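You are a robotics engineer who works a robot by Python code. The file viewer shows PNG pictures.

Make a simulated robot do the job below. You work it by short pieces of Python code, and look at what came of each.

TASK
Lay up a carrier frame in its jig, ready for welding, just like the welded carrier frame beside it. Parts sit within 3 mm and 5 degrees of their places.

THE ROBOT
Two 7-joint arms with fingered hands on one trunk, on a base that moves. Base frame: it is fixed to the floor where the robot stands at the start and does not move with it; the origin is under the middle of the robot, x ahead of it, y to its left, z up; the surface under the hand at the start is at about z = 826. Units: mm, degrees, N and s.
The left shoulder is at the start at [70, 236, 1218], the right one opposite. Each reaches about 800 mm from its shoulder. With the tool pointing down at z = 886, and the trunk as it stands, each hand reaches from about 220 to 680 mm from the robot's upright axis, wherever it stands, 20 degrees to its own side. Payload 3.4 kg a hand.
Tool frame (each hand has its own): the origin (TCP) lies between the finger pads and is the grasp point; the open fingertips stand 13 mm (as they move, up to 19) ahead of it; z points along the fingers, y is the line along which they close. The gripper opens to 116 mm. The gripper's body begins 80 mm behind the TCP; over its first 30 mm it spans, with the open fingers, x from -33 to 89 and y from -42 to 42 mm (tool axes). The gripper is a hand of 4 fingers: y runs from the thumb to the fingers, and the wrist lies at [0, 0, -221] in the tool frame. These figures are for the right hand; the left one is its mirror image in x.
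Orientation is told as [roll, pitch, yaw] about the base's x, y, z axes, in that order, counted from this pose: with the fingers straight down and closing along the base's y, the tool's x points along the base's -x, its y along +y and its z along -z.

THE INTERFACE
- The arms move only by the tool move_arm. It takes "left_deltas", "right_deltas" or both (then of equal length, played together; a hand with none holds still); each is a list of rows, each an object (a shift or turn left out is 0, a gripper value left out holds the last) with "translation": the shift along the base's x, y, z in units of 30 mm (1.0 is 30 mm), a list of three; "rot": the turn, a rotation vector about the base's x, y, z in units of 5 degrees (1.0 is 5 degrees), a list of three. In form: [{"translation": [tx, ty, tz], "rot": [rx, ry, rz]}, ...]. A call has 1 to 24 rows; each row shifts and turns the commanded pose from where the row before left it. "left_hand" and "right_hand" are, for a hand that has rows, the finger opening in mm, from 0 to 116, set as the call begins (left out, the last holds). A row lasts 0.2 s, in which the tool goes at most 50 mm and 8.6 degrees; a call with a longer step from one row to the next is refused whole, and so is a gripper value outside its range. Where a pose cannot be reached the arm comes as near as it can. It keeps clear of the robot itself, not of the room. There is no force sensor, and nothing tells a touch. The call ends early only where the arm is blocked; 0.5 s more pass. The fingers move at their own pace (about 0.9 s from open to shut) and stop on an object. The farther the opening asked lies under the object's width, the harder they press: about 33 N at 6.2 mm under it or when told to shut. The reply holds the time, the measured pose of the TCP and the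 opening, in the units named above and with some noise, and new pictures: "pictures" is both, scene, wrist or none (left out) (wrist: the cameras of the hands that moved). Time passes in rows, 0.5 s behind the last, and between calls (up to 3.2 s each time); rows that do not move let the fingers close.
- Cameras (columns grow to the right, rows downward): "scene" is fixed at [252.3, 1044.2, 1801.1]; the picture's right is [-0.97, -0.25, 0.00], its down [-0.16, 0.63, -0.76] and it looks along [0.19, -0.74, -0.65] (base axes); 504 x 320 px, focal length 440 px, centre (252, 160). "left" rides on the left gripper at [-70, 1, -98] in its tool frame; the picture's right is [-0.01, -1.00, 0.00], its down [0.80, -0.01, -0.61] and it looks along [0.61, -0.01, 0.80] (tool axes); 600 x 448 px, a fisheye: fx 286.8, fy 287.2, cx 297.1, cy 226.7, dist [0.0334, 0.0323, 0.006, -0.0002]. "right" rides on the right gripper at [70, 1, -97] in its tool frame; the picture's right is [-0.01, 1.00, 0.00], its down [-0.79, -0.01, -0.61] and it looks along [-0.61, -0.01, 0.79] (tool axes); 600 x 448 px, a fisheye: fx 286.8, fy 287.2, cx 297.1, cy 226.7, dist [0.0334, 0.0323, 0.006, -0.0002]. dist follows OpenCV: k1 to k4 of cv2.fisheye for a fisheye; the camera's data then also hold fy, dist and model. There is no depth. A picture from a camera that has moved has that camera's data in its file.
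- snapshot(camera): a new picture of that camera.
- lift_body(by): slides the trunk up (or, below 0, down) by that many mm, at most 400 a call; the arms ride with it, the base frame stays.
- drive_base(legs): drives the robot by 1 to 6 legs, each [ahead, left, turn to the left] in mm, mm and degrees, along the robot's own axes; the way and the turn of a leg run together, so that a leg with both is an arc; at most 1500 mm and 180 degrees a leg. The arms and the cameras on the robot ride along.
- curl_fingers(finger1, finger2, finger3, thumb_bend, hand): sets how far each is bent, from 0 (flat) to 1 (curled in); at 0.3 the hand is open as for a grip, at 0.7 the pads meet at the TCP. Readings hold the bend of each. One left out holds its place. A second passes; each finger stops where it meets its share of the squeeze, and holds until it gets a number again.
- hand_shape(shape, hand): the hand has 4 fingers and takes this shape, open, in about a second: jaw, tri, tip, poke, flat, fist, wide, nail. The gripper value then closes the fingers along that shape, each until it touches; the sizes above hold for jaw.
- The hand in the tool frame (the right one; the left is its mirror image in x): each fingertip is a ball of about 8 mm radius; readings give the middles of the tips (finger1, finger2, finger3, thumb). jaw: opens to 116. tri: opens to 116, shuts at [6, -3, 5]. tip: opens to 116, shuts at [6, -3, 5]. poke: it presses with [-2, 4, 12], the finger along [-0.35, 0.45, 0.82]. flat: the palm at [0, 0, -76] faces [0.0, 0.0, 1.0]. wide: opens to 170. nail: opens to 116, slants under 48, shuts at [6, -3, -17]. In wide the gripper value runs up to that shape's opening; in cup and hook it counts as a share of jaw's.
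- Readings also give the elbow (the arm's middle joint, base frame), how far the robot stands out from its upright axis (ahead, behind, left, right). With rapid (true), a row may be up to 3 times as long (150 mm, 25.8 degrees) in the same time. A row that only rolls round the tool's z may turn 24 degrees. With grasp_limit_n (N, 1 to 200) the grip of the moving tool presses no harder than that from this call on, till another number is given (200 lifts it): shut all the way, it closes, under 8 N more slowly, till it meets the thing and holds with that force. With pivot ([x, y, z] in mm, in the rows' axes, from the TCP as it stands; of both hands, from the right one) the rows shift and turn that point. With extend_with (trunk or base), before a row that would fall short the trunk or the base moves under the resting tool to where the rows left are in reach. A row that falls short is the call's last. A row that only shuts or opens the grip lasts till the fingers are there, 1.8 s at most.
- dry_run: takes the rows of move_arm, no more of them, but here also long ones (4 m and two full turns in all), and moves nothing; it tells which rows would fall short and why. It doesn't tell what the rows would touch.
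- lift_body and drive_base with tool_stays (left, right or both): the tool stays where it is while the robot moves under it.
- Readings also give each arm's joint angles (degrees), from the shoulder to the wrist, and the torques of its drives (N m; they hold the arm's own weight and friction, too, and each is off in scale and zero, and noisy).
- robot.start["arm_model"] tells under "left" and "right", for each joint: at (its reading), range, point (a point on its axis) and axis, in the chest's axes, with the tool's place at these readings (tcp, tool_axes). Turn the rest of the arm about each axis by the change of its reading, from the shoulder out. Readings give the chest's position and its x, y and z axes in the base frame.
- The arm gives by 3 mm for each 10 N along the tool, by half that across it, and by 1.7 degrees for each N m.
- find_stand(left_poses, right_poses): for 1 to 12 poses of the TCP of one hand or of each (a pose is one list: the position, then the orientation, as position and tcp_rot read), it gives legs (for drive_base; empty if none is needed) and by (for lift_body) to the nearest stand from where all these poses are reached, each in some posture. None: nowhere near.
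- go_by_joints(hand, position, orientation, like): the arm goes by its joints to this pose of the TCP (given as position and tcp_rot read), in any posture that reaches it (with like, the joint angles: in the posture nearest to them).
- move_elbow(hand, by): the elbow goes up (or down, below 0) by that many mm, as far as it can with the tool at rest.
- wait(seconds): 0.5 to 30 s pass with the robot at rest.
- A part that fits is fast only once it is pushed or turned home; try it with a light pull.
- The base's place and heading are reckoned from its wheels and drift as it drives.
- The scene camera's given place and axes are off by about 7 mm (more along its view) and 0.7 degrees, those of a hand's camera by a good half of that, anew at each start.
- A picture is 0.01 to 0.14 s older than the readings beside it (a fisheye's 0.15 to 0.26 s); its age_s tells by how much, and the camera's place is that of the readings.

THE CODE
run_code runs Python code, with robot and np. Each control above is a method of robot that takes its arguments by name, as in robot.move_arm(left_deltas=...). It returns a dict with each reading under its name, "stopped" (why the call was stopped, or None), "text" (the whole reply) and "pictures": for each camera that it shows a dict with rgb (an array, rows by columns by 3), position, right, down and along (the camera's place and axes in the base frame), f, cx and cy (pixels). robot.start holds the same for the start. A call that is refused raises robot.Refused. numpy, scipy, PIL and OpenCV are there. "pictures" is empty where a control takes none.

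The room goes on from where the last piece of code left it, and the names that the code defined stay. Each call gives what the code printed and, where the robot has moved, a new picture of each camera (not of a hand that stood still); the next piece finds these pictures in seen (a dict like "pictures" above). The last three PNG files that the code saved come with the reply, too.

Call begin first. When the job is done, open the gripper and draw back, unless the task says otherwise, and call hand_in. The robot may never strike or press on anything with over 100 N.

Request:
begin()

```text
The code runs in /workdir/runs/start0.
time_s: 0.0
left_position: [350.8, 283.1, 1158.8]
left_tcp_rot: [0.0, 0.1, 0.0]
left_grip_width: 115.9
left_shape: jaw
left_bend: [0.3, 0.3, 0.3, 0.3]
left_fingertips: [[-19.0, 66.4, 5.0], [19.0, 65.7, 5.5], [19.2, -65.9, 5.4], [-19.0, -65.4, 4.4]]
left_joint angles: [-0.9, 122.8, 22.7, 123.6, -51.6, 87.5, -50.2]
left_joint torques: [5.48, 6.02, 4.23, -3.12, -0.05, -0.06, -0.04]
left_elbow: [98.0, 460.4, 1375.2]
right_position: [553.8, -127.5, 1084.8]
right_tcp_rot: [0.0, 0.1, 0.0]
right_grip_width: 116.1
right_shape: jaw
right_bend: [0.3, 0.3, 0.3, 0.3]
right_fingertips: [[18.8, 65.5, 4.9], [-19.3, 66.6, 5.3], [-19.1, -66.3, 5.7], [18.1, -66.1, 5.3]]
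right_joint angles: [105.3, 25.1, -97.6, 71.7, -76.6, 93.3, 136.1]
right_joint torques: [13.79, -0.17, 5.86, -2.71, 0.02, 0.07, 0.02]
right_elbow: [322.3, -327.7, 1282.9]
trunk travel left (down, up): [-725.0, 215.0]
robot x, y, heading: [0.8, 0.6, 0.3]
stands out: [605.0, 263.0, 539.0, 395.0]
chest position: [4.8, 0.7, 1218.2]
chest axes: [[1.0, 0.0, -0.0026], [0.0, 1.0, -0.0007], [0.0026, 0.0007, 1.0]]
at 0 s; pictures: scene, right, left
```

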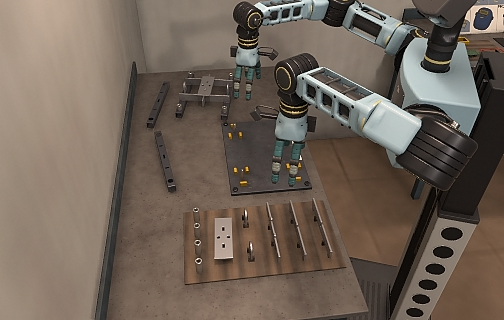

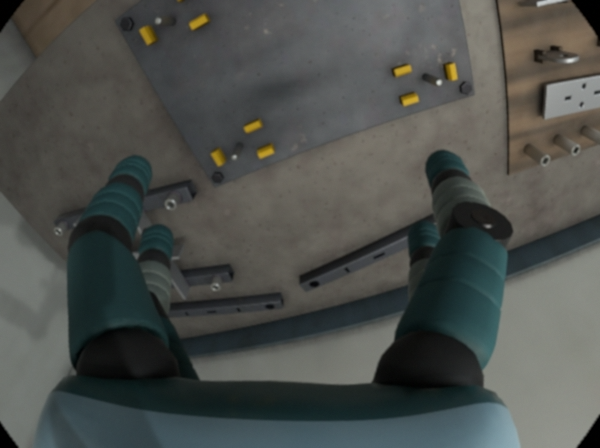

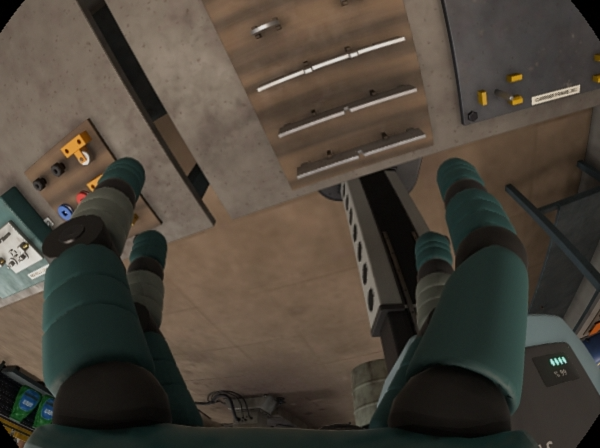

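```python
import numpy as np, cv2, os, time
from PIL import Image
print(os.getcwd())
S=robot.start
print(S.keys())
for k,p in S['pictures'].items():
    print(k,{a:(b if a!='rgb' else b.shape) for a,b in p.items()})
print(S['arm_model'])
im=Image.fromarray(S['pictures']['scene']['rgb']).crop((120,50,380,300)).resize((1300,1250),Image.LANCZOS); im.save('a.png')
```

```text
/workdir/runs/start0
dict_keys(['stopped', 'text', 'time_s', 'left_position', 'left_tcp_rot', 'left_grip_width', 'left_shape', 'left_bend', 'left_fingertips', 'left_joint angles', 'left_joint torques', 'left_elbow', 'right_position', 'right_tcp_rot', 'right_grip_width', 'right_shape', 'right_bend', 'right_fingertips', 'right_joint angles', 'right_joint torques', 'right_elbow', 'trunk travel left (down, up)', 'robot x, y, heading', 'stands out', 'chest position', 'chest axes', 'pictures', 'arm_model'])
scene {'position': array([ 252.3, 1044.2, 1801.1]), 'right': array([-0.9689, -0.2474,  0.    ]), 'down': array([-0.1606,  0.6288, -0.7608]), 'along': array([ 0.1883, -0.7372, -0.649 ]), 'f': 439.6, 'cx': 252.0, 'cy': 160.0, 'age_s': 0.076, 'rgb': (320, 504, 3)}
right {'position': array([ 484. , -127.1, 1181.4]), 'right': array([8.9e-03, 1.0e+00, 1.0e-04]), 'down': array([ 0.7952, -0.0073,  0.6063]), 'along': array([ 0.6062, -0.0053, -0.7952]), 'f': 286.8, 'cx': 297.1, 'cy': 226.7, 'fy': 287.2, 'dist': array([ 0.0334,  0.0323,  0.006 , -0.0002]), 'model': 'fisheye', 'age_s': 0.22, 'rgb': (448, 600, 3)}
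left {'position': array([ 419.9,  284.1, 1252.9]), 'right': array([ 8.2e-03, -1.0e+00, -1.0e-04]), 'down': array([-0.7939, -0.0065,  0.608 ]), 'along': array([-0.608 , -0.0049, -0.7939]), 'f': 286.8, 'cx': 297.1, 'cy': 226.7, 'fy': 287.2, 'dist': array([ 0.0334,  0.0323,  0.006 , -0.0002]), 'model': 'fisheye', 'age_s': 0.166, 'rgb': (448, 600, 3)}
{'left': {'at': [-0.94, 122.77, 22.66, 123.61, -51.58, 87.51, -50.23], 'range': [[-66.0, 170.0], [-23.0, 147.0], [-147.0, 147.0], [2.0, 144.0], [-164.0, 164.0], [-115.0, 115.0], [-172.0, 172.0]], 'point': [[66.9, 168.4, 0.4], [66.9, 235.3, 0.4], [67.5, 304.2, 44.9], [95.5, 459.2, 157.5], [185.0, 413.8, 171.4], [343.5, 281.9, 163.0], [343.7, 282.0, 108.0]], 'axis': [[0.0, -1.0, -0.0007], [0.9999, 0.0, -0.0138], [-0.0075, -0.8405, -0.5417], [0.3746, 0.5, -0.7809], [-0.768, 0.6391, 0.0408], [0.6397, 0.7686, 0.0032], [-0.0041, -0.0007, 1.0]], 'slides': [False, False, False, False, False, False, False], 'tcp': [344.4, 282.1, -58.4], 'tool_axes': [[-1.0, 0.0, -0.0041], [0.0, 1.0, 0.0007], [0.0041, 0.0007, -1.0]]}, 'right': {'at': [105.26, 25.13, -97.61, 71.72, -76.64, 93.29, 136.05], 'range': [[-66.0, 170.0], [-23.0, 147.0], [-147.0, 147.0], [2.0, 144.0], [-164.0, 164.0], [-115.0, 115.0], [-172.0, 172.0]], 'point': [[66.9, -170.0, 0.1], [66.9, -236.9, 0.1], [138.5, -271.8, 19.8], [318.2, -327.4, 65.4], [405.3, -277.2, 78.0], [548.2, -128.9, 90.5], [548.4, -128.8, 35.5]], 'axis': [[0.0, -1.0, -0.0007], [0.2657, 0.0007, -0.9641], [0.8728, -0.4249, 0.2402], [-0.2091, 0.1193, 0.9706], [0.6925, 0.7188, 0.0608], [-0.7201, 0.6939, -0.0024], [0.0041, 0.0008, -1.0]], 'slides': [False, False, False, False, False, False, False], 'tcp': [549.1, -128.7, -130.9], 'tool_axes': [[-1.0, -0.0001, -0.0041], [-0.0001, 1.0, 0.0008], [0.0041, 0.0008, -1.0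]]}}
at 0 s; pictures: a.png
```

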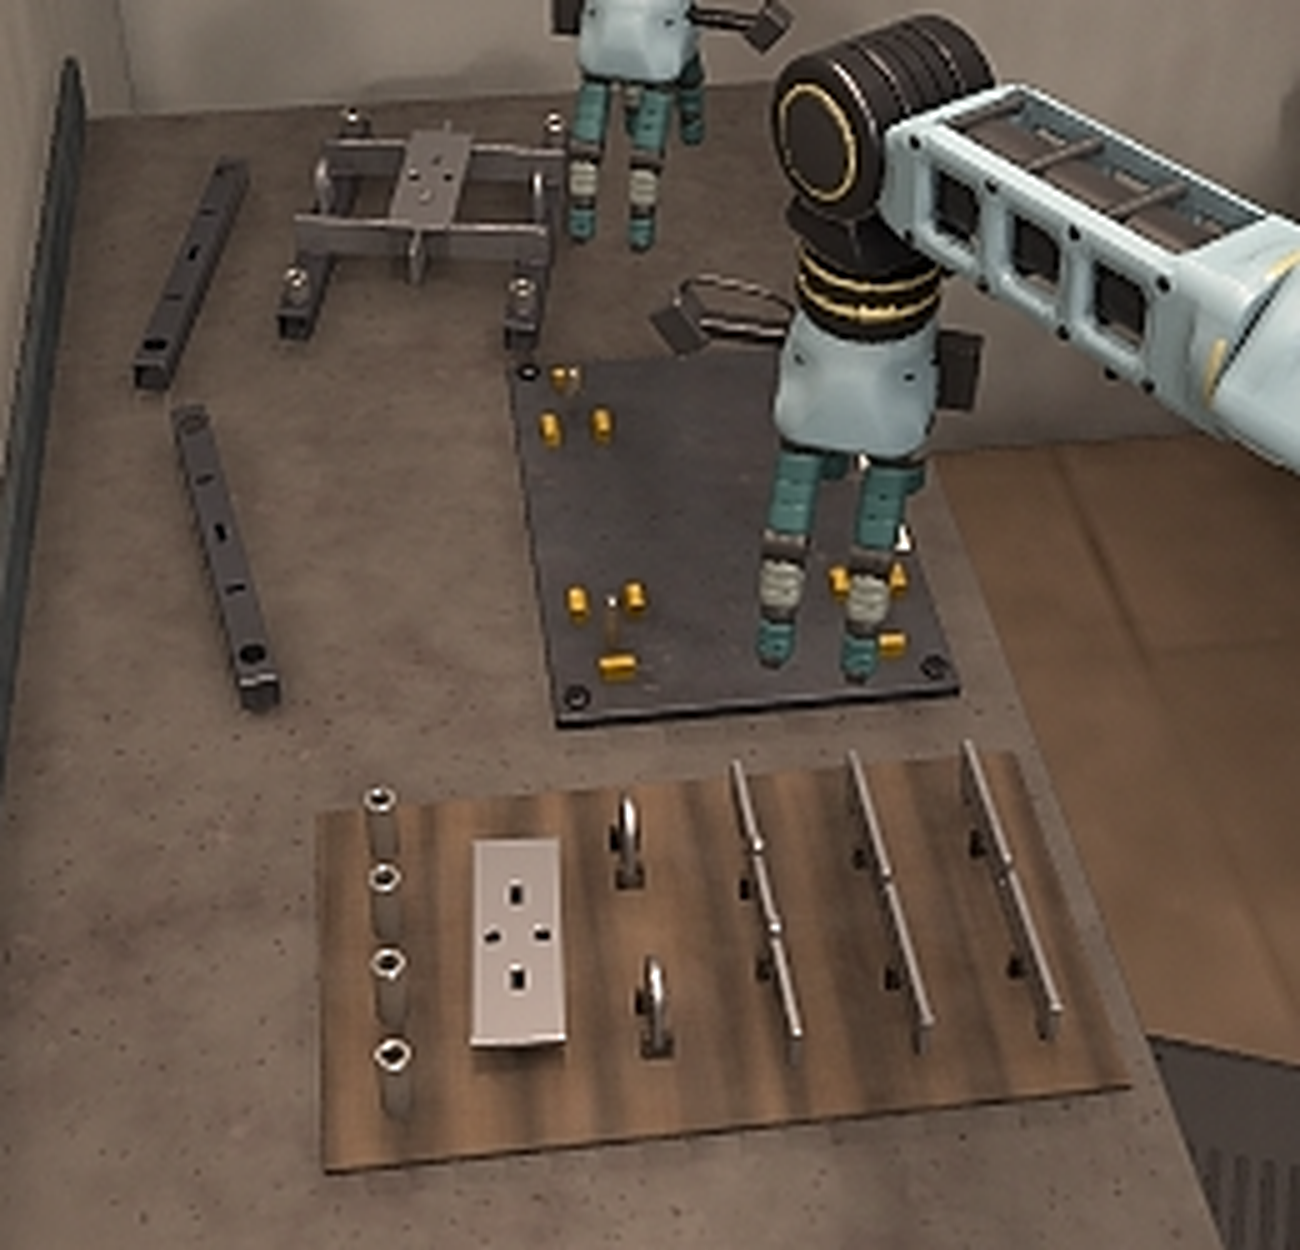

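```python
helpers = r'''
import numpy as np, cv2, os, time, pickle
from PIL import Image, ImageDraw
from scipy.spatial.transform import Rotation as Rot
from scipy.optimize import least_squares
np.set_printoptions(precision=2, suppress=True, linewidth=160)
R0=np.diag([-1.,1.,-1.])
def rpy2R(rpy): return Rot.from_euler('xyz',rpy,degrees=True).as_matrix()@R0
def R2rpy(R): return Rot.from_matrix(R@R0).as_euler('xyz',degrees=True)
def rv(v): return Rot.from_rotvec(np.radians(v)).as_matrix()
def Rz(a): return rv([0,0,a])
def Ry(a): return rv([0,a,0])
def Rx(a): return rv([a,0,0])
def logR(R): return np.degrees(Rot.from_matrix(R).as_rotvec())
def A(*a): return np.array(a,float)
def unit(v): v=np.asarray(v,float); return v/np.linalg.norm(v)
def camR(p):
    M=np.stack([p['right'],p['down'],p['along']],1); u,s,vt=np.linalg.svd(M); return u@vt
def proj_c(p,Xc):
    Xc=np.atleast_2d(Xc)
    if p.get('model')=='fisheye':
        r=np.hypot(Xc[:,0],Xc[:,1]); th=np.arctan2(r,Xc[:,2]); k=p['dist']
        thd=th*(1+k[0]*th**2+k[1]*th**4+k[2]*th**6+k[3]*th**8)
        s=thd/np.maximum(r,1e-9)
        return np.stack([p['f']*Xc[:,0]*s+p['cx'],p['fy']*Xc[:,1]*s+p['cy']],1)
    return np.stack([p['f']*Xc[:,0]/Xc[:,2]+p['cx'],p['f']*Xc[:,1]/Xc[:,2]+p['cy']],1)
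def proj(p,X):
    X=np.atleast_2d(np.asarray(X,float))
    return proj_c(p,(X-p['position'])@camR(p))
def ray_c(p,uv):
    uv=np.atleast_2d(np.asarray(uv,float))
    if p.get('model')=='fisheye':
        x=(uv[:,0]-p['cx'])/p['f']; y=(uv[:,1]-p['cy'])/p['fy']; thd=np.hypot(x,y); th=thd.copy(); k=p['dist']
        for i in range(12):
            f=th*(1+k[0]*th**2+k[1]*th**4+k[2]*th**6+k[3]*th**8)-thd
            d=1+3*k[0]*th**2+5*k[1]*th**4+7*k[2]*th**6+9*k[3]*th**8
            th-=f/d
        s=np.sin(th)/np.maximum(thd,1e-9)
        return np.stack([x*s,y*s,np.cos(th)],1)
    d=np.stack([(uv[:,0]-p['cx'])/p['f'],(uv[:,1]-p['cy'])/p['f'],np.ones(len(uv))],1)
    return d/np.linalg.norm(d,axis=1)[:,None]
def ray(p,uv): return ray_c(p,uv)@camR(p).T
def onz(p,uv,z):
    d=ray(p,uv); t=(z-p['position'][2])/d[:,2]
    return np.squeeze(p['position']+d*t[:,None])
def tri(obs):
    M=np.zeros((3,3)); b=np.zeros(3)
    for p,uv in obs:
        d=ray(p,uv)[0]; P=np.eye(3)-np.outer(d,d); M+=P; b+=P@p['position']
    X=np.linalg.solve(M,b)
    return X,[float(np.round(np.linalg.norm(proj(p,X)[0]-uv),2)) for p,uv in obs]
def crop(p,box,s=4,name=None,grid=20,gain=1.0):
    rgb=p['rgb'] if isinstance(p,dict) else p
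    x0,y0,x1,y1=box
    a=np.clip(rgb[y0:y1,x0:x1].astype(float)*gain,0,255).astype(np.uint8)
    im=Image.fromarray(cv2.resize(a,None,fx=s,fy=s,interpolation=cv2.INTER_CUBIC))
    d=ImageDraw.Draw(im)
    if grid:
        for x in range((x0//grid+1)*grid,x1,grid):
            X=(x-x0+.5)*s; d.line([X,0,X,8],fill=(255,255,0)); d.text((X+2,8),str(x),fill=(255,255,0))
        for y in range((y0//grid+1)*grid,y1,grid):
            Y=(y-y0+.5)*s; d.line([0,Y,8,Y],fill=(255,255,0)); d.text((10,Y-5),str(y),fill=(255,255,0))
    if name: im.save(name)
    return im
'''
open('helpers.py','w').write(helpers); exec(helpers)
sc=S['pictures']['scene']
def s5(u,v): return (120+u/5-.5,50+v/5-.5)
for n,uv,z in [('jig fl',(557,718),836),('jig nl',(958,688),836),('jig fr',(510,365),836),('tray a',(316,814),832),('tray b',(324,1168),832),('tray c',(1130,1086),832),('tray d',(1015,750),832),
  ('t1 a',(258,678),851),('t1 b',(188,410),851),('t2 a',(152,368),851),('t2 b',(234,160),851),('s a',(293,318),851),('s b',(520,325),851),('s c',(352,117),876),('s d',(555,123),876),
  ('sl1',(380,797),876),('sl4',(392,1053),876),('plate',(517,935),860),('lug1',(628,820),870),('lug2',(655,985),870),('spine',(765,890),870),('cb1',(887,880),870),('cb2',(1008,865),870)]:
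    print(n,onz(sc,s5(*uv),z))
```

```text
jig fl [556.58 117.81 836.  ]
jig nl [319.01  29.48 836.  ]
jig fr [ 697.08 -234.11  836.  ]
tray a [674.14 227.32 832.  ]
tray b [581.14 456.27 832.  ]
tray c [186.27 303.51 832.  ]
tray d [277.21  71.05 832.  ]
t1 a [742.7  144.46 851.  ]
t1 b [ 898.48 -103.72  851.  ]
t2 a [ 945.29 -145.17  851.  ]
t2 b [1003.73 -439.33  851.  ]
s a [ 868.52 -231.92  851.  ]
s b [ 698.32 -265.74  851.  ]
s c [ 915.07 -490.95  876.  ]
s d [ 746.04 -523.66  876.  ]
sl1 [624.21 242.93 876.  ]
sl4 [557.13 410.17 876.  ]
plate [522.63 307.88 860.  ]
lug1 [483.23 219.6  870.  ]
lug2 [438.79 330.05 870.  ]
spine [396.28 251.29 870.  ]
cb1 [332.14 227.42 870.  ]
cb2 [268.44 199.79 870.  ]
at 0 s; pictures: none, as the robot has not moved
```

```python
t=time.time()
r=robot.snapshot(camera='right'); print(r.keys()); print(r['text']); print(time.time()-t)
L=[robot.snapshot(camera='right') for i in range(6)]
for r in L: print(r.get('time_s'), r.get('right_position'), r.get('right_tcp_rot'), r['pictures']['right']['position'], r['pictures']['right']['along'])
a=np.stack([r['pictures']['right']['rgb'] for r in L]).astype(float); print(a.std(0).mean())
crop(a.mean(0),(0,0,600,448),2,'a.png',50)
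L=[robot.snapshot(camera='scene') for i in range(6)]
a=np.stack([r['pictures']['scene']['rgb'] for r in L]).astype(float); print(a.std(0).mean())
crop(a.mean(0),(0,0,504,320),3,'b.png',50,1.3)
print([m for m in dir(robot) if not m.startswith('_')])
```

```text
dict_keys(['stopped', 'text', 'taken', 'pictures'])
taken
1.7073819637298584
None None None [ 484.  -127.1 1181.4] [ 0.61 -0.01 -0.8 ]
None None None [ 484.  -127.1 1181.4] [ 0.61 -0.01 -0.8 ]
None None None [ 484.  -127.1 1181.4] [ 0.61 -0.01 -0.8 ]
None None None [ 484.  -127.1 1181.4] [ 0.61 -0.01 -0.8 ]
None None None [ 484.  -127.1 1181.4] [ 0.61 -0.01 -0.8 ]
None None None [ 484.  -127.1 1181.4] [ 0.61 -0.01 -0.8 ]
2.638490084191693
0.6608815016459133
['Refused', 'start']
at 0 s; pictures: a.png, b.png
```

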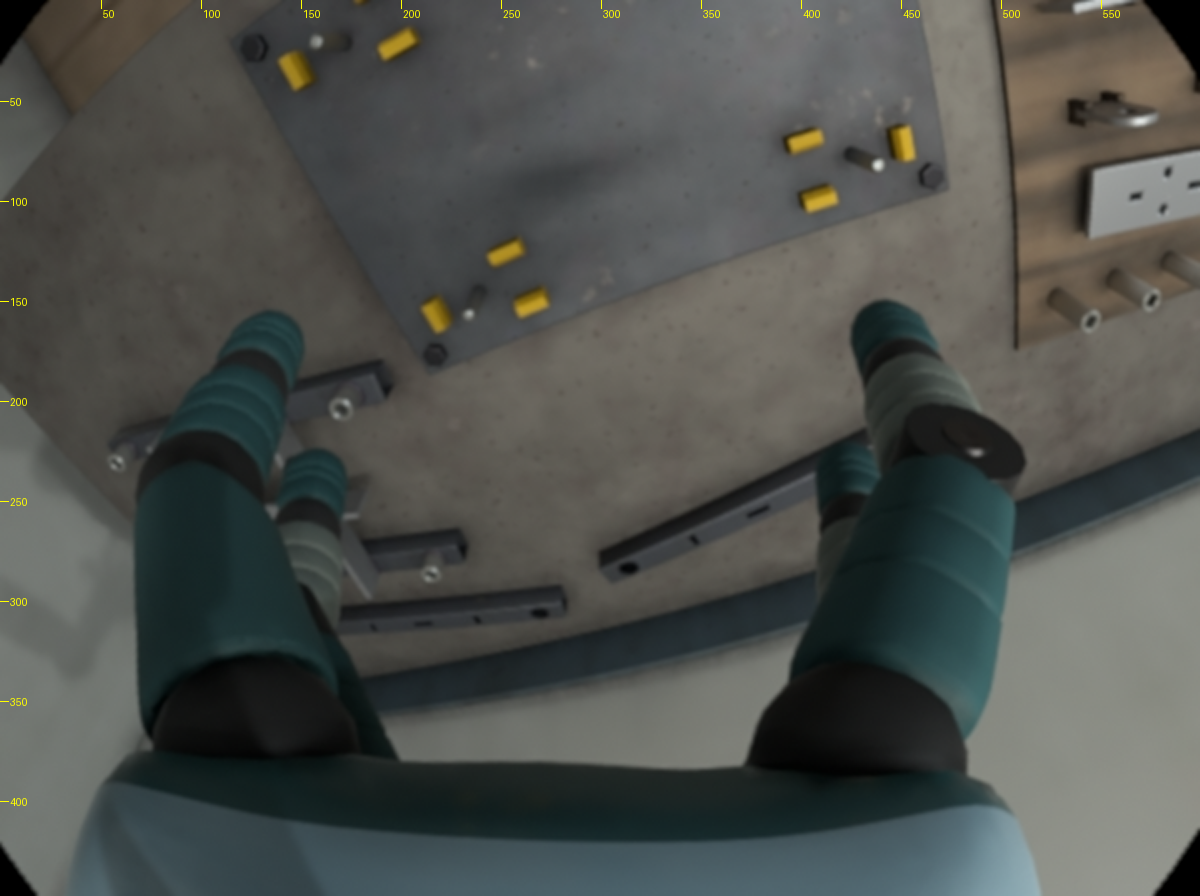

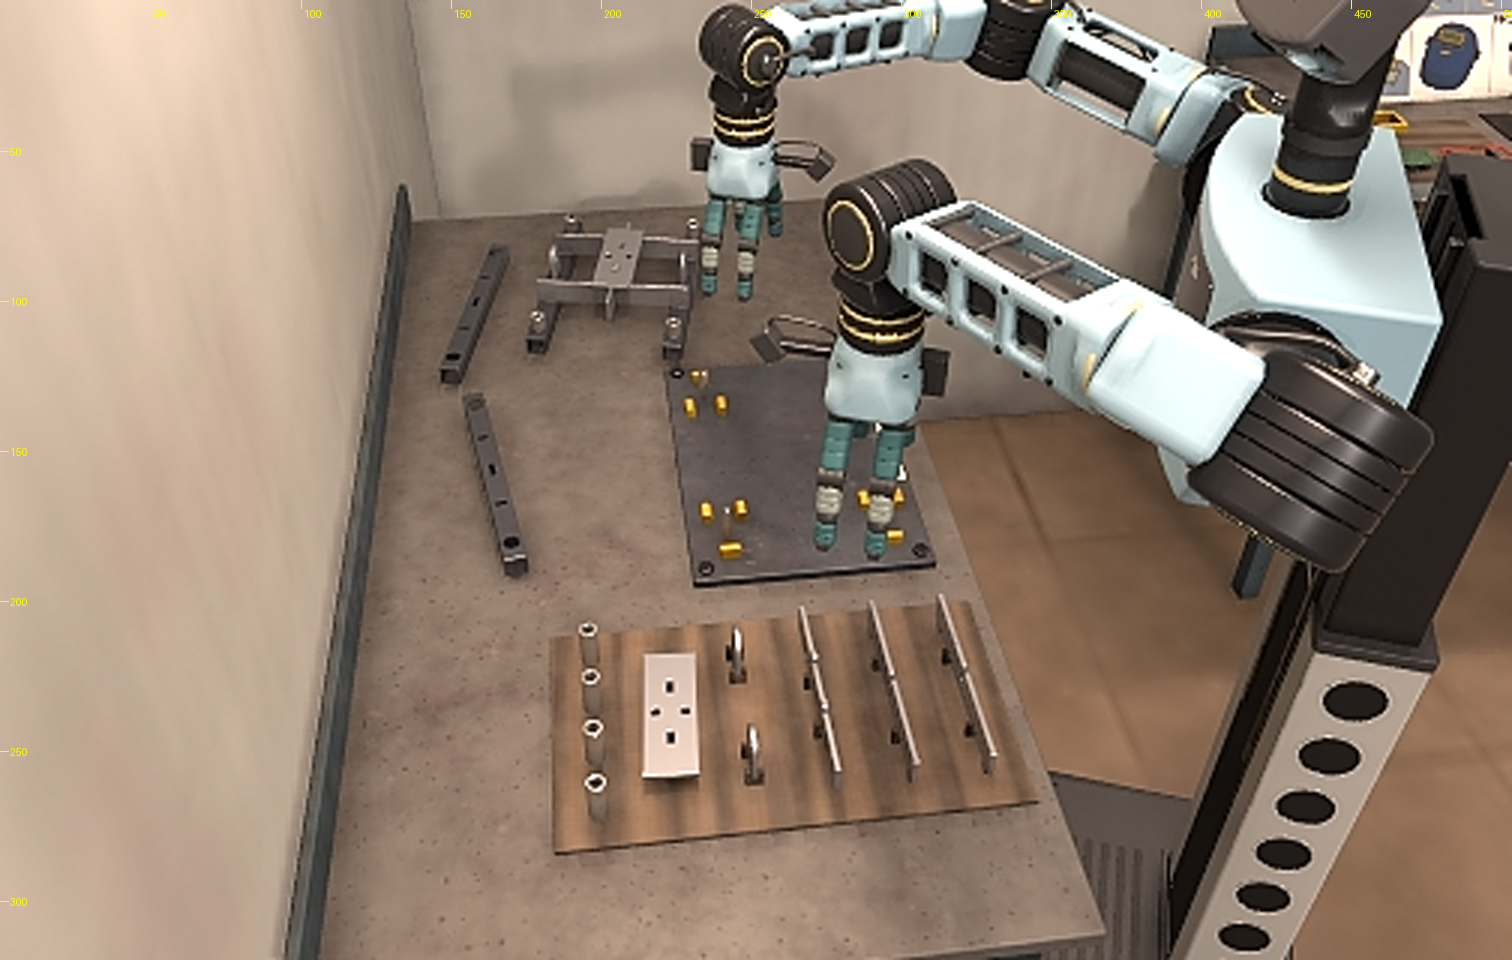

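```python
h2 = r'''
ST={'last':robot.start}
CMD={}
LOG=[]
def meas(h,r=None):
    r=r or ST['last']
    return np.array(r[h+'_position'],float), rpy2R(r[h+'_tcp_rot'])
def upd(r):
    if 'time_s' in r: ST['last']=r
    if r.get('stopped'): print('STOPPED:',r['stopped'])
    return r
def show(h,r=None):
    r=r or ST['last']
    print(h,'t',r['time_s'],'pos',r[h+'_position'],'rot',r[h+'_tcp_rot'],'w',r[h+'_grip_width'],'q',r[h+'_joint angles'],'chest',r['chest position'])
def rows_between(p0,Ra,p1,Rb,step=40,astep=7,n=None):
    d=np.asarray(p1,float)-p0; w=logR(Rb@Ra.T)
    if n is None: n=max(1,int(np.ceil(max(np.linalg.norm(d)/step,np.linalg.norm(w)/astep))))
    return [{'translation':list(map(float,d/n/30)),'rot':list(map(float,w/n/5))} for i in range(n)]
def avgpose(h,n=4):
    P=[];Q=[];T=[];F=[]
    for i in range(n):
        r=upd(robot.wait(seconds=0.5)); p,R=meas(h,r); P.append(p); Q.append(R); T.append(r[h+'_joint torques']); F.append(r[h+'_fingertips'])
    ST['tq']=np.mean(T,0); ST['tips']=np.mean(F,0)
    return np.mean(P,0), Rot.from_matrix(np.array(Q)).mean().as_matrix()
'''
open('h2.py','w').write(h2); exec(h2)
for i in range(8):
    r=upd(robot.wait(seconds=0.5)); print(r['time_s'],r['right_position'],r['right_tcp_rot'],r['right_joint angles'],r['right_joint torques'],r['robot x, y, heading'],r['chest position'])
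p0,Ra=meas('right')
rows=rows_between(p0,Ra,A(500,-110,1060),rpy2R([0,0,20]))
d=robot.dry_run(right_deltas=rows); print(d['text'])
r=upd(robot.move_arm(right_deltas=rows)); print(r['text'])
```

```text
0.5 [554.0, -127.0, 1085.2] [-0.1, 0.1, 0.0] [105.3, 25.0, -97.6, 71.5, -76.6, 93.4, 136.0] [13.66, 0.16, 5.72, -2.51, -0.08, 0.0, 0.07] [0.8, 0.6, 0.3] [4.9, 0.8, 1218.2]
1.0 [553.7, -127.7, 1084.7] [-0.1, 0.1, 0.0] [105.2, 25.1, -97.6, 71.7, -76.6, 93.3, 136.0] [13.66, -0.13, 6.04, -2.67, 0.06, 0.08, 0.03] [0.8, 0.6, 0.3] [4.8, 0.7, 1218.2]
1.5 [553.7, -127.6, 1084.7] [-0.1, 0.1, 0.0] [105.2, 25.1, -97.6, 71.7, -76.6, 93.3, 136.0] [13.64, -0.38, 5.92, -2.71, 0.04, 0.08, 0.03] [0.8, 0.6, 0.3] [4.8, 0.7, 1218.2]
2.0 [553.7, -127.6, 1084.7] [-0.1, 0.1, 0.0] [105.2, 25.1, -97.6, 71.7, -76.6, 93.3, 136.0] [13.79, -0.17, 5.99, -2.69, 0.05, 0.08, 0.02] [0.8, 0.6, 0.3] [4.8, 0.7, 1218.2]
2.5 [553.7, -127.6, 1084.7] [-0.1, 0.1, 0.0] [105.2, 25.1, -97.6, 71.7, -76.6, 93.3, 136.0] [13.63, -0.19, 5.88, -2.61, 0.03, 0.09, 0.04] [0.8, 0.6, 0.3] [4.8, 0.7, 1218.2]
3.1 [553.7, -127.6, 1084.7] [-0.1, 0.1, 0.0] [105.2, 25.1, -97.6, 71.7, -76.6, 93.3, 136.0] [13.72, -0.22, 5.87, -2.66, 0.05, 0.07, 0.02] [0.8, 0.6, 0.3] [4.8, 0.7, 1218.2]
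3.6 [553.7, -127.6, 1084.7] [-0.1, 0.1, 0.0] [105.2, 25.1, -97.6, 71.7, -76.6, 93.3, 136.0] [13.66, -0.2, 5.78, -2.66, 0.03, 0.08, 0.02] [0.8, 0.6, 0.3] [4.8, 0.7, 1218.2]
4.1 [553.7, -127.6, 1084.7] [-0.1, 0.1, 0.0] [105.2, 25.1, -97.6, 71.7, -76.6, 93.3, 136.0] [13.59, -0.05, 5.86, -2.71, 0.04, 0.05, 0.05] [0.8, 0.6, 0.3] [4.8, 0.7, 1218.2]
every row is in reach
right fingertips at the last pose, as now bent (base frame): [[459.0, -55.0, 1056.0], [495.0, -42.0, 1056.0], [540.0, -166.0, 1055.0], [504.0, -179.0, 1055.0]]
time_s: 5.9
left_position: [350.8, 282.7, 1158.6]
left_tcp_rot: [-0.1, 0.1, 0.0]
left_grip_width: 115.9
left_shape: jaw
left_bend: [0.3, 0.3, 0.3, 0.3]
left_fingertips: [[-19.0, 66.4, 5.0], [19.0, 65.7, 5.5], [19.2, -65.9, 5.4], [-19.0, -65.4, 4.4]]
left_joint angles: [-1.1, 122.8, 22.7, 123.6, -51.5, 87.4, -50.2]
left_joint torques: [5.3, 5.65, 4.21, -3.2, 0.0, -0.06, -0.05]
left_elbow: [98.0, 460.4, 1375.2]
right_position: [501.2, -109.8, 1060.1]
right_tcp_rot: [0.3, -0.1, 20.1]
right_grip_width: 116.1
right_shape: jaw
right_bend: [0.3, 0.3, 0.3, 0.3]
right_fingertips: [[18.8, 65.5, 4.9], [-19.3, 66.6, 5.3], [-19.1, -66.3, 5.7], [18.1, -66.1, 5.3]]
right_joint angles: [103.8, 31.4, -96.8, 89.9, -78.2, 90.1, 127.7]
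right_joint torques: [13.08, 0.22, 6.62, -2.32, 0.06, 0.13, 0.07]
right_elbow: [310.9, -355.4, 1274.8]
right joints allow a turn about the tool's z of: [40.0, -300.0]
trunk travel left (down, up): [-725.0, 215.0]
robot x, y, heading: [0.8, 0.6, 0.3]
stands out: [552.0, 263.0, 538.0, 421.0]
chest position: [4.7, 0.7, 1218.2]
chest axes: [[1.0, 0.0, -0.0024], [0.0, 1.0, -0.0006], [0.0024, 0.0006, 1.0]]
at 6 s; pictures: scene, right
```

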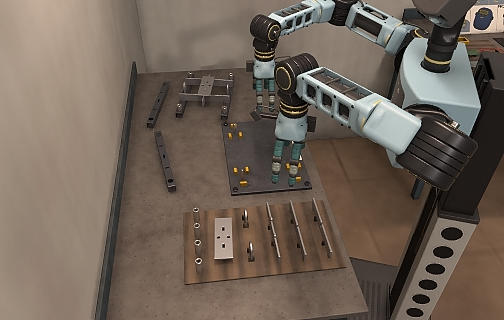

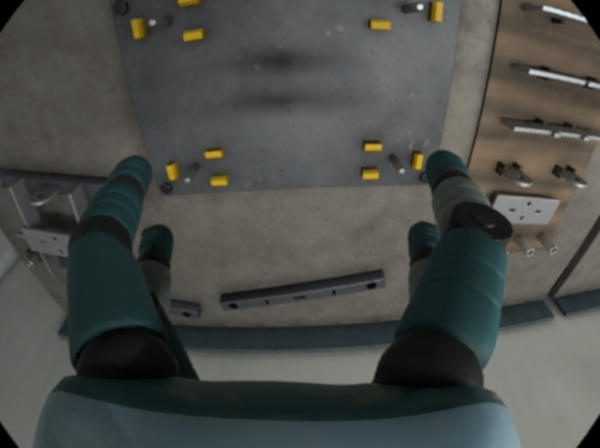

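```python
h3 = r'''
VIEWS=globals().get('VIEWS',{})
def look(h,name=None,n=3):
    L=[robot.snapshot(camera=h)['pictures'][h] for i in range(n)]
    p=dict(L[-1]); p['rgb']=np.mean([q['rgb'] for q in L],0).astype(np.float32)
    if h!='scene':
        p['tcp'],p['R']=meas(h); p['hand']=h
        r=ST['last']; p['q']=r[h+'_joint angles']; p['base']=r['robot x, y, heading']; p['tips']=r[h+'_fingertips']; p['w']=r[h+'_grip_width']
        p['chest']=r['chest position']; p['chestax']=r['chest axes']
    if name:
        VIEWS[name]=p; os.makedirs('v',exist_ok=True); pickle.dump(p,open('v/'+name+'.pkl','wb'))
    return p
def go(h,pos=None,R=None,step=40,astep=7,check=True,hand=None,settle=1,**kw):
    p0,Ra=meas(h)
    pos=p0 if pos is None else np.asarray(pos,float); R=Ra if R is None else R
    rows=rows_between(p0,Ra,pos,R,step,astep)
    if check:
        for k in [0]:
            rr=rows if len(rows)<=24 else rows_between(p0,Ra,pos,R,n=24)
            t=robot.dry_run(**{h+'_deltas':rr})['text']
            if not t.startswith('every row is in reach'):
                print('DRY:',t); return None
    rows=rows+[{'translation':[0,0,0]}]*settle
    while rows:
        a={h+'_deltas':rows[:24]}; rows=rows[24:]
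        if hand is not None: a[h+'_hand']=hand
        r=upd(robot.move_arm(**a,**kw))
        if r['stopped']: break
    return r
def full(p,name,s=2,gain=1.2): return crop(p,(0,0,p['rgb'].shape[1],p['rgb'].shape[0]),s,name,50,gain)
'''
open('h3.py','w').write(h3); exec(h3)
look('right','r0')
r=go('right',A(640,-290,1040),rpy2R([0,0,-20])); show('right')
p=look('right','r1'); full(p,'a.png',gain=1.4)
```

```text
right t 8.5 pos [639.4, -291.0, 1041.2] rot [0.0, 0.0, -20.1] w 116.1 q [97.3, 21.6, -99.6, 31.1, -80.7, 92.1, 119.2] chest [5.0, 0.3, 1218.2]
at 9 s; pictures: scene, right, a.png
```

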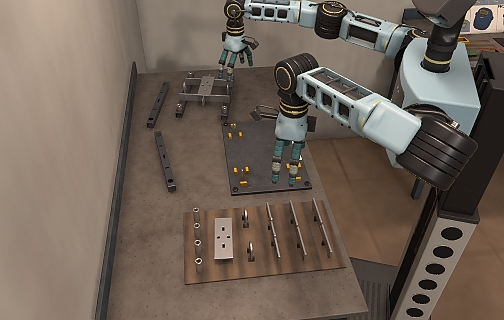

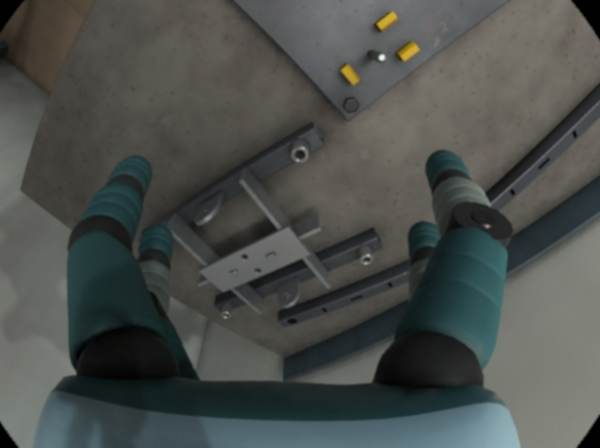

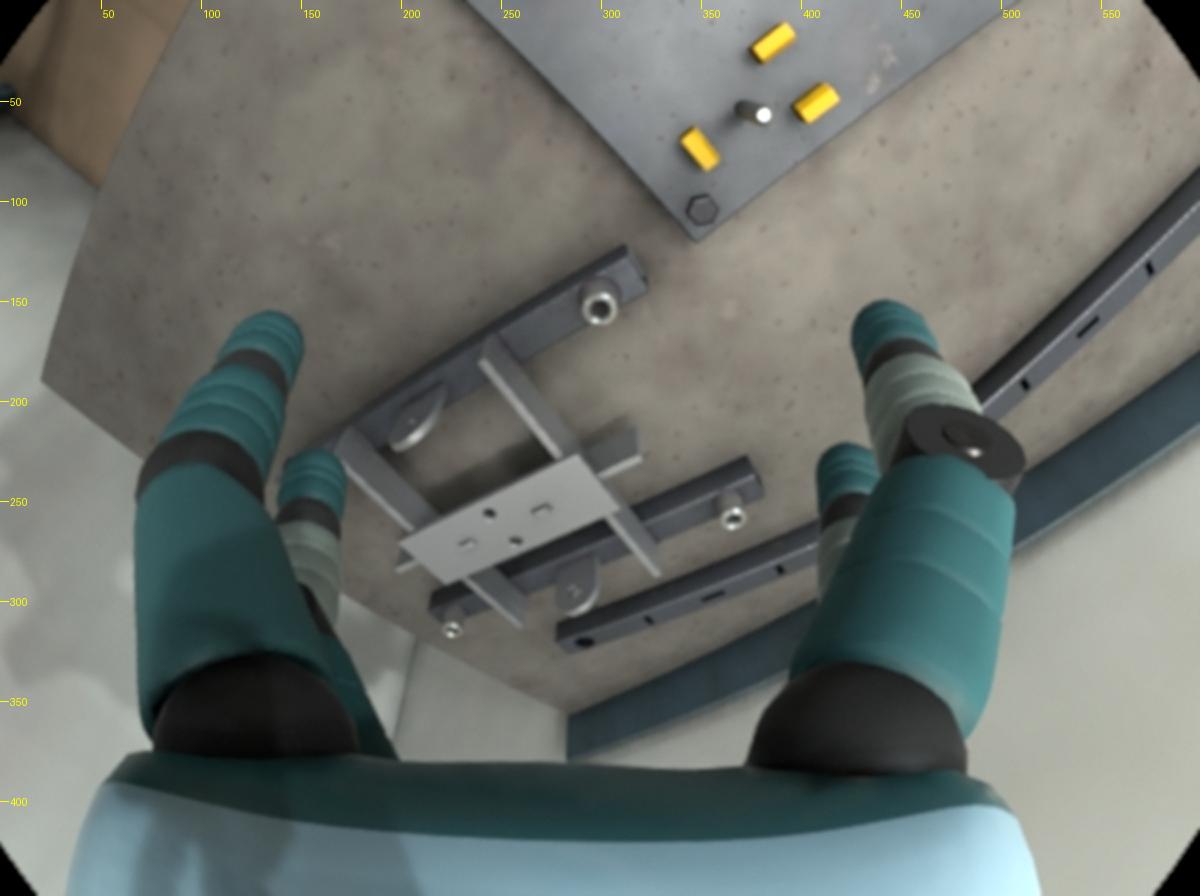

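```python
r=go('right',A(705,-395,985),rpy2R([0,-25,11])); show('right')
p=look('right','r2'); full(p,'a.png',gain=1.4)
```

```text
right t 10.6 pos [704.5, -395.8, 984.0] rot [0.1, -25.0, 10.7] w 116.1 q [87.6, 35.8, -93.4, 33.6, -80.9, 61.3, 75.2] chest [2.5, -0.7, 1218.2]
at 11 s; pictures: scene, right, a.png
```

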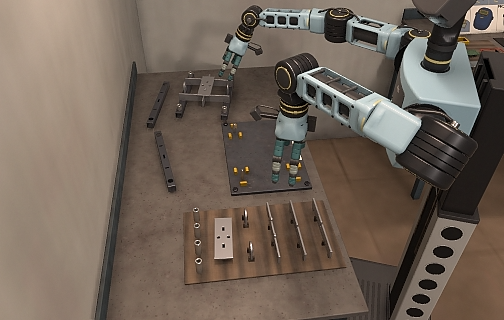

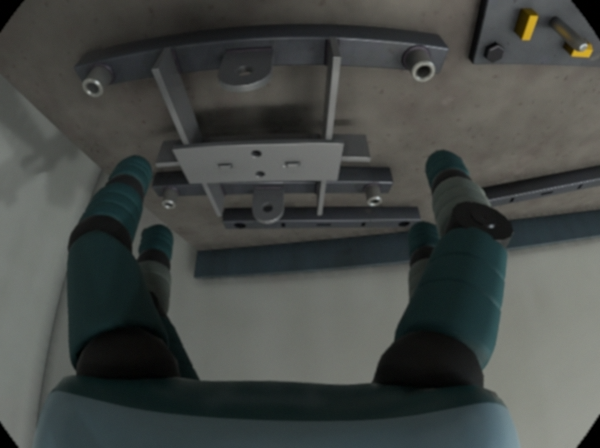

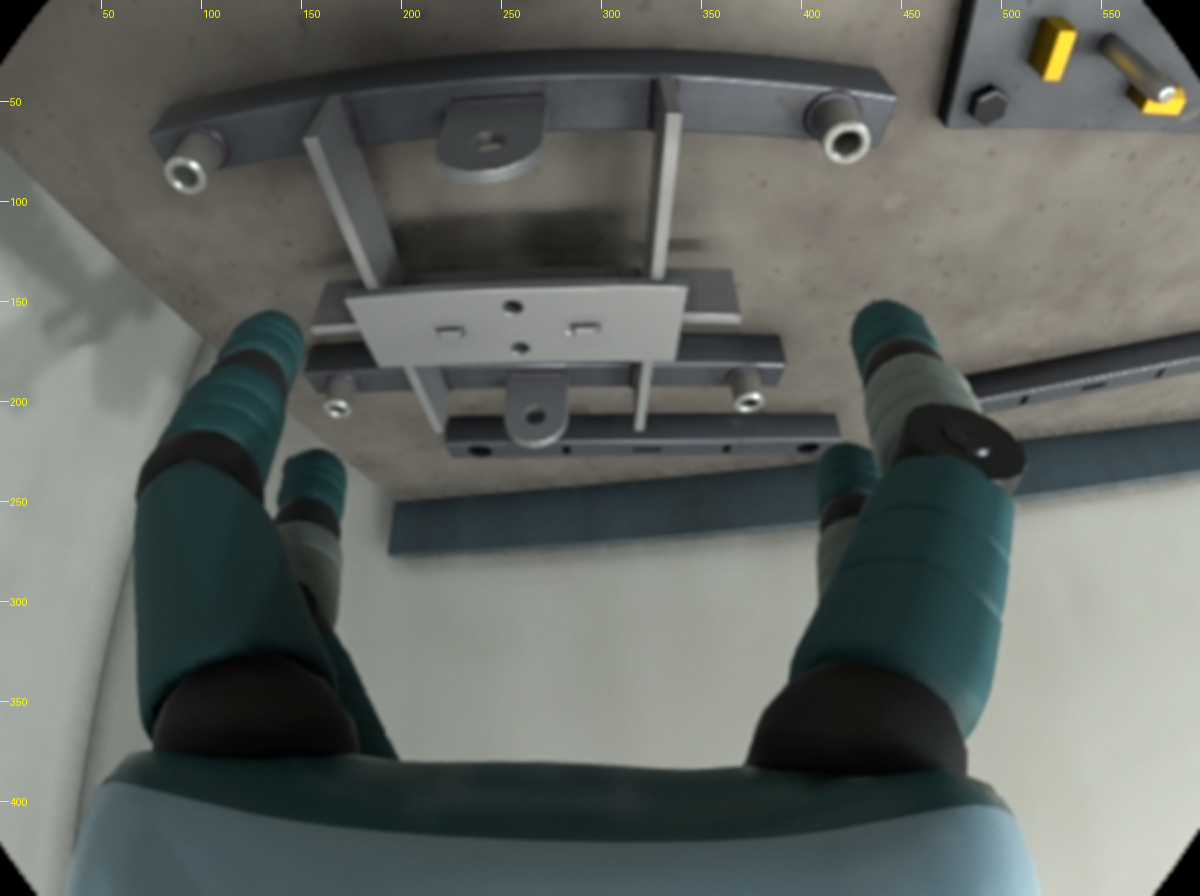

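```python
r=go('right',A(745,-385,965),rpy2R([0,-25,11])); show('right')
p=look('right','r3'); full(p,'a.png',gain=1.4)
r=go('right',A(740,-270,965),rpy2R([0,-30,-40])); show('right')
p=look('right','r4'); full(p,'b.png',gain=1.4)
```

```text
DRY: right hand would fall short: row 1, 2 (row 1: the arm is stretched; short by 10.0 mm and 0.0 degrees; no clear posture reaches the last pose from here; it does with the base 100.0 mm ahead and 0.0 to the left; it does with the tool turned by [-15.0, -25.0, -9.0] degrees about the base axes; with extend_with the robot looks for a place from which the rows are in reach)
right fingertips at the last pose, as now bent (base frame): [[716.0, -322.0, 953.0], [750.0, -315.0, 969.0], [776.0, -444.0, 969.0], [742.0, -451.0, 953.0]]
right t 10.6 pos [704.5, -395.8, 984.0] rot [0.1, -25.0, 10.7] w 116.1 q [87.6, 35.8, -93.4, 33.6, -80.9, 61.3, 75.2] chest [2.5, -0.7, 1218.2]
DRY: right hand would fall short: row 8 (row 8: the arm is stretched; short by 9.0 mm and 3.0 degrees; no clear posture reaches the last pose from here; it does with the base 100.0 mm ahead and 0.0 to the left; it does with the tool turned by [20.0, -17.0, 15.0] degrees about the base axes; with extend_with the robot looks for a place from which the rows are in reach)
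right fingertips at the last pose, as now bent (base frame): [[770.0, -209.0, 951.0], [796.0, -230.0, 970.0], [711.0, -331.0, 971.0], [686.0, -310.0, 952.0]]
right t 10.6 pos [704.5, -395.8, 984.0] rot [0.1, -25.0, 10.7] w 116.1 q [87.6, 35.8, -93.4, 33.6, -80.9, 61.3, 75.2] chest [2.5, -0.7, 1218.2]
at 11 s; pictures: scene, a.png, b.png
```

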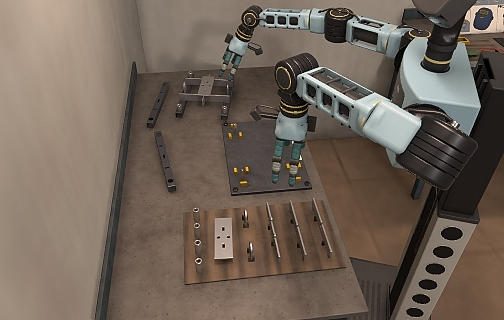

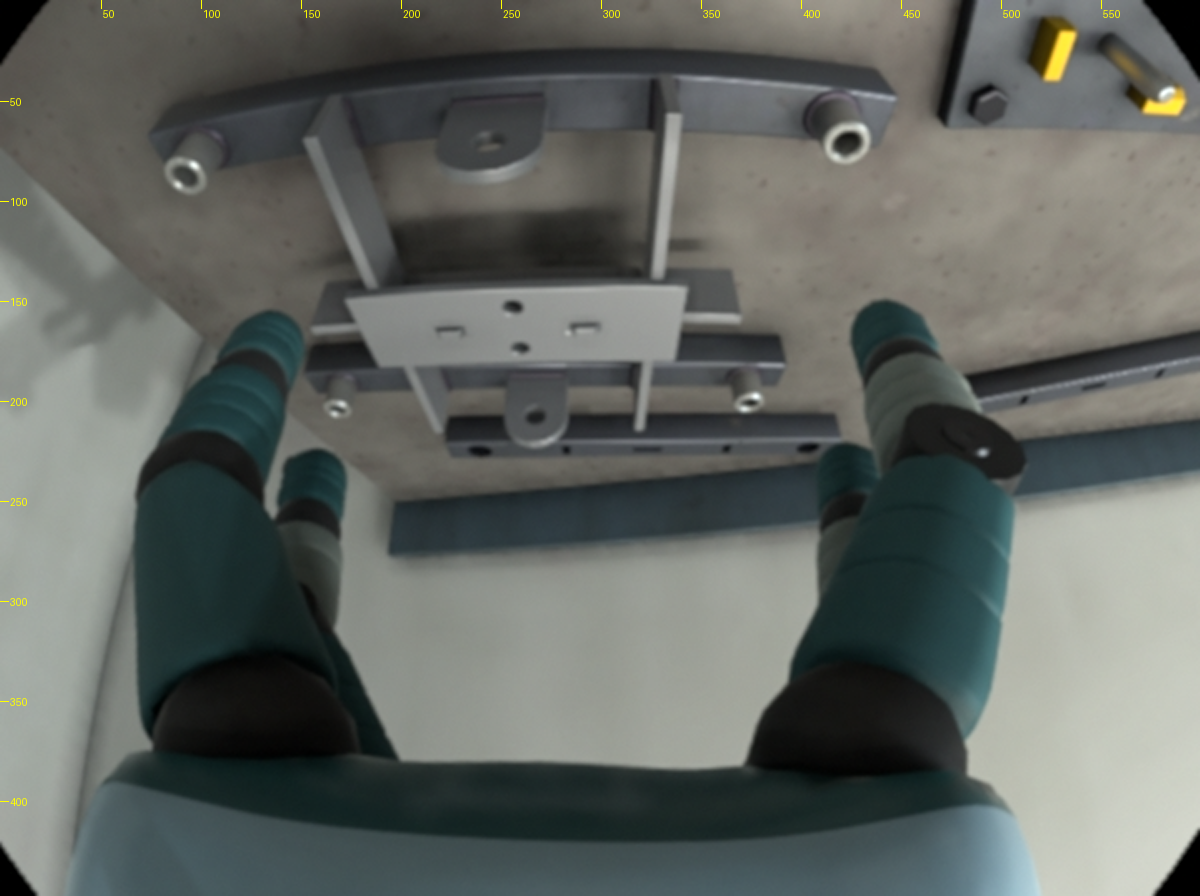

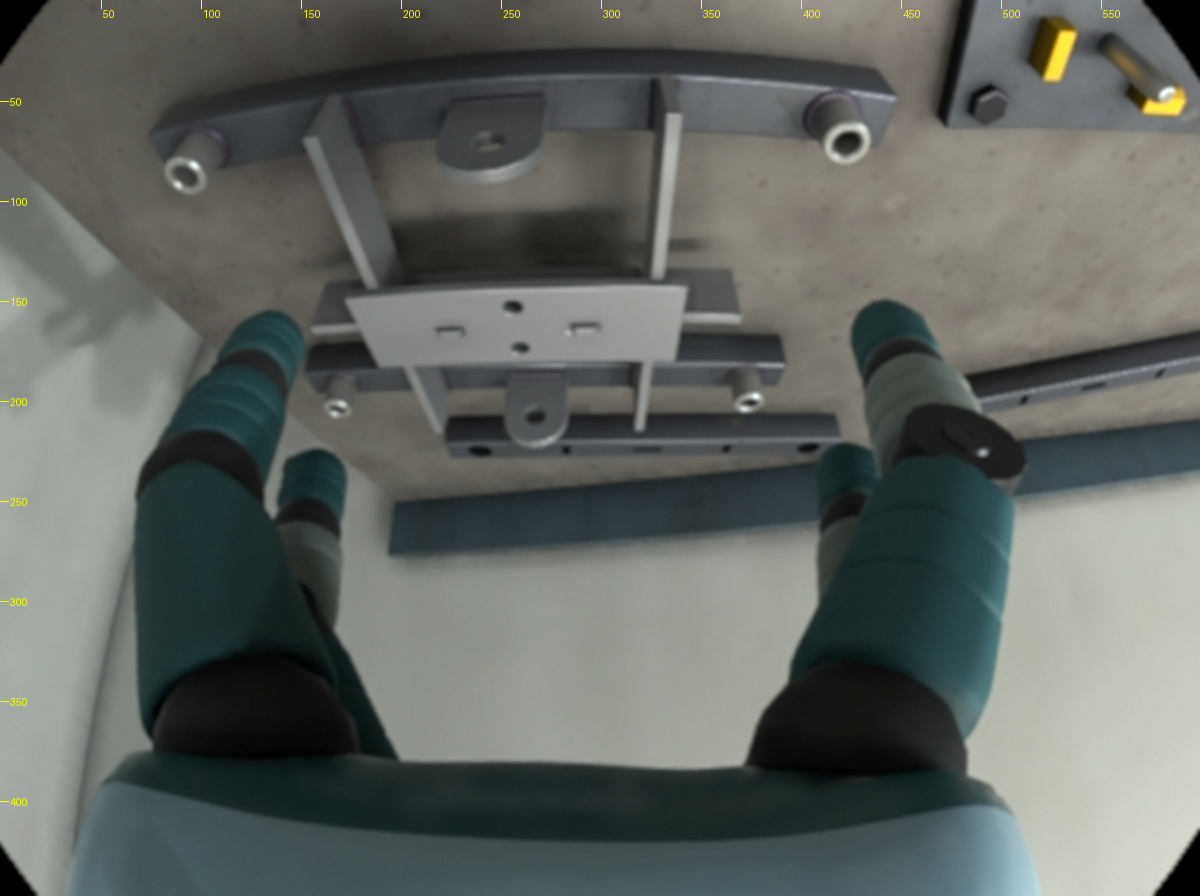

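```python
h3=h3.replace("print('DRY:',t); return None","raise RuntimeError('DRY: '+t)"); open('h3.py','w').write(h3); exec(h3)
del VIEWS['r3'],VIEWS['r4']
go('right',A(660,-330,1010),rpy2R([0,-10,15]))
go('right',A(600,-200,980),rpy2R([0,0,20])); full(look('right','r3'),'a.png')
go('right',A(470,-115,1000),rpy2R([0,-15,20])); full(look('right','r4'),'b.png')
go('right',A(400,-220,980),rpy2R([0,0,20])); full(look('right','r5'),'c.png'); show('right')
```

```text
right t 17.0 pos [399.3, -216.9, 983.6] rot [0.2, -0.4, 19.8] w 116.1 q [100.1, 62.6, -104.3, 123.1, -89.3, 82.6, 130.0] chest [2.3, 0.9, 1222.4]
at 17 s; pictures: scene, right, a.png, b.png, c.png
```

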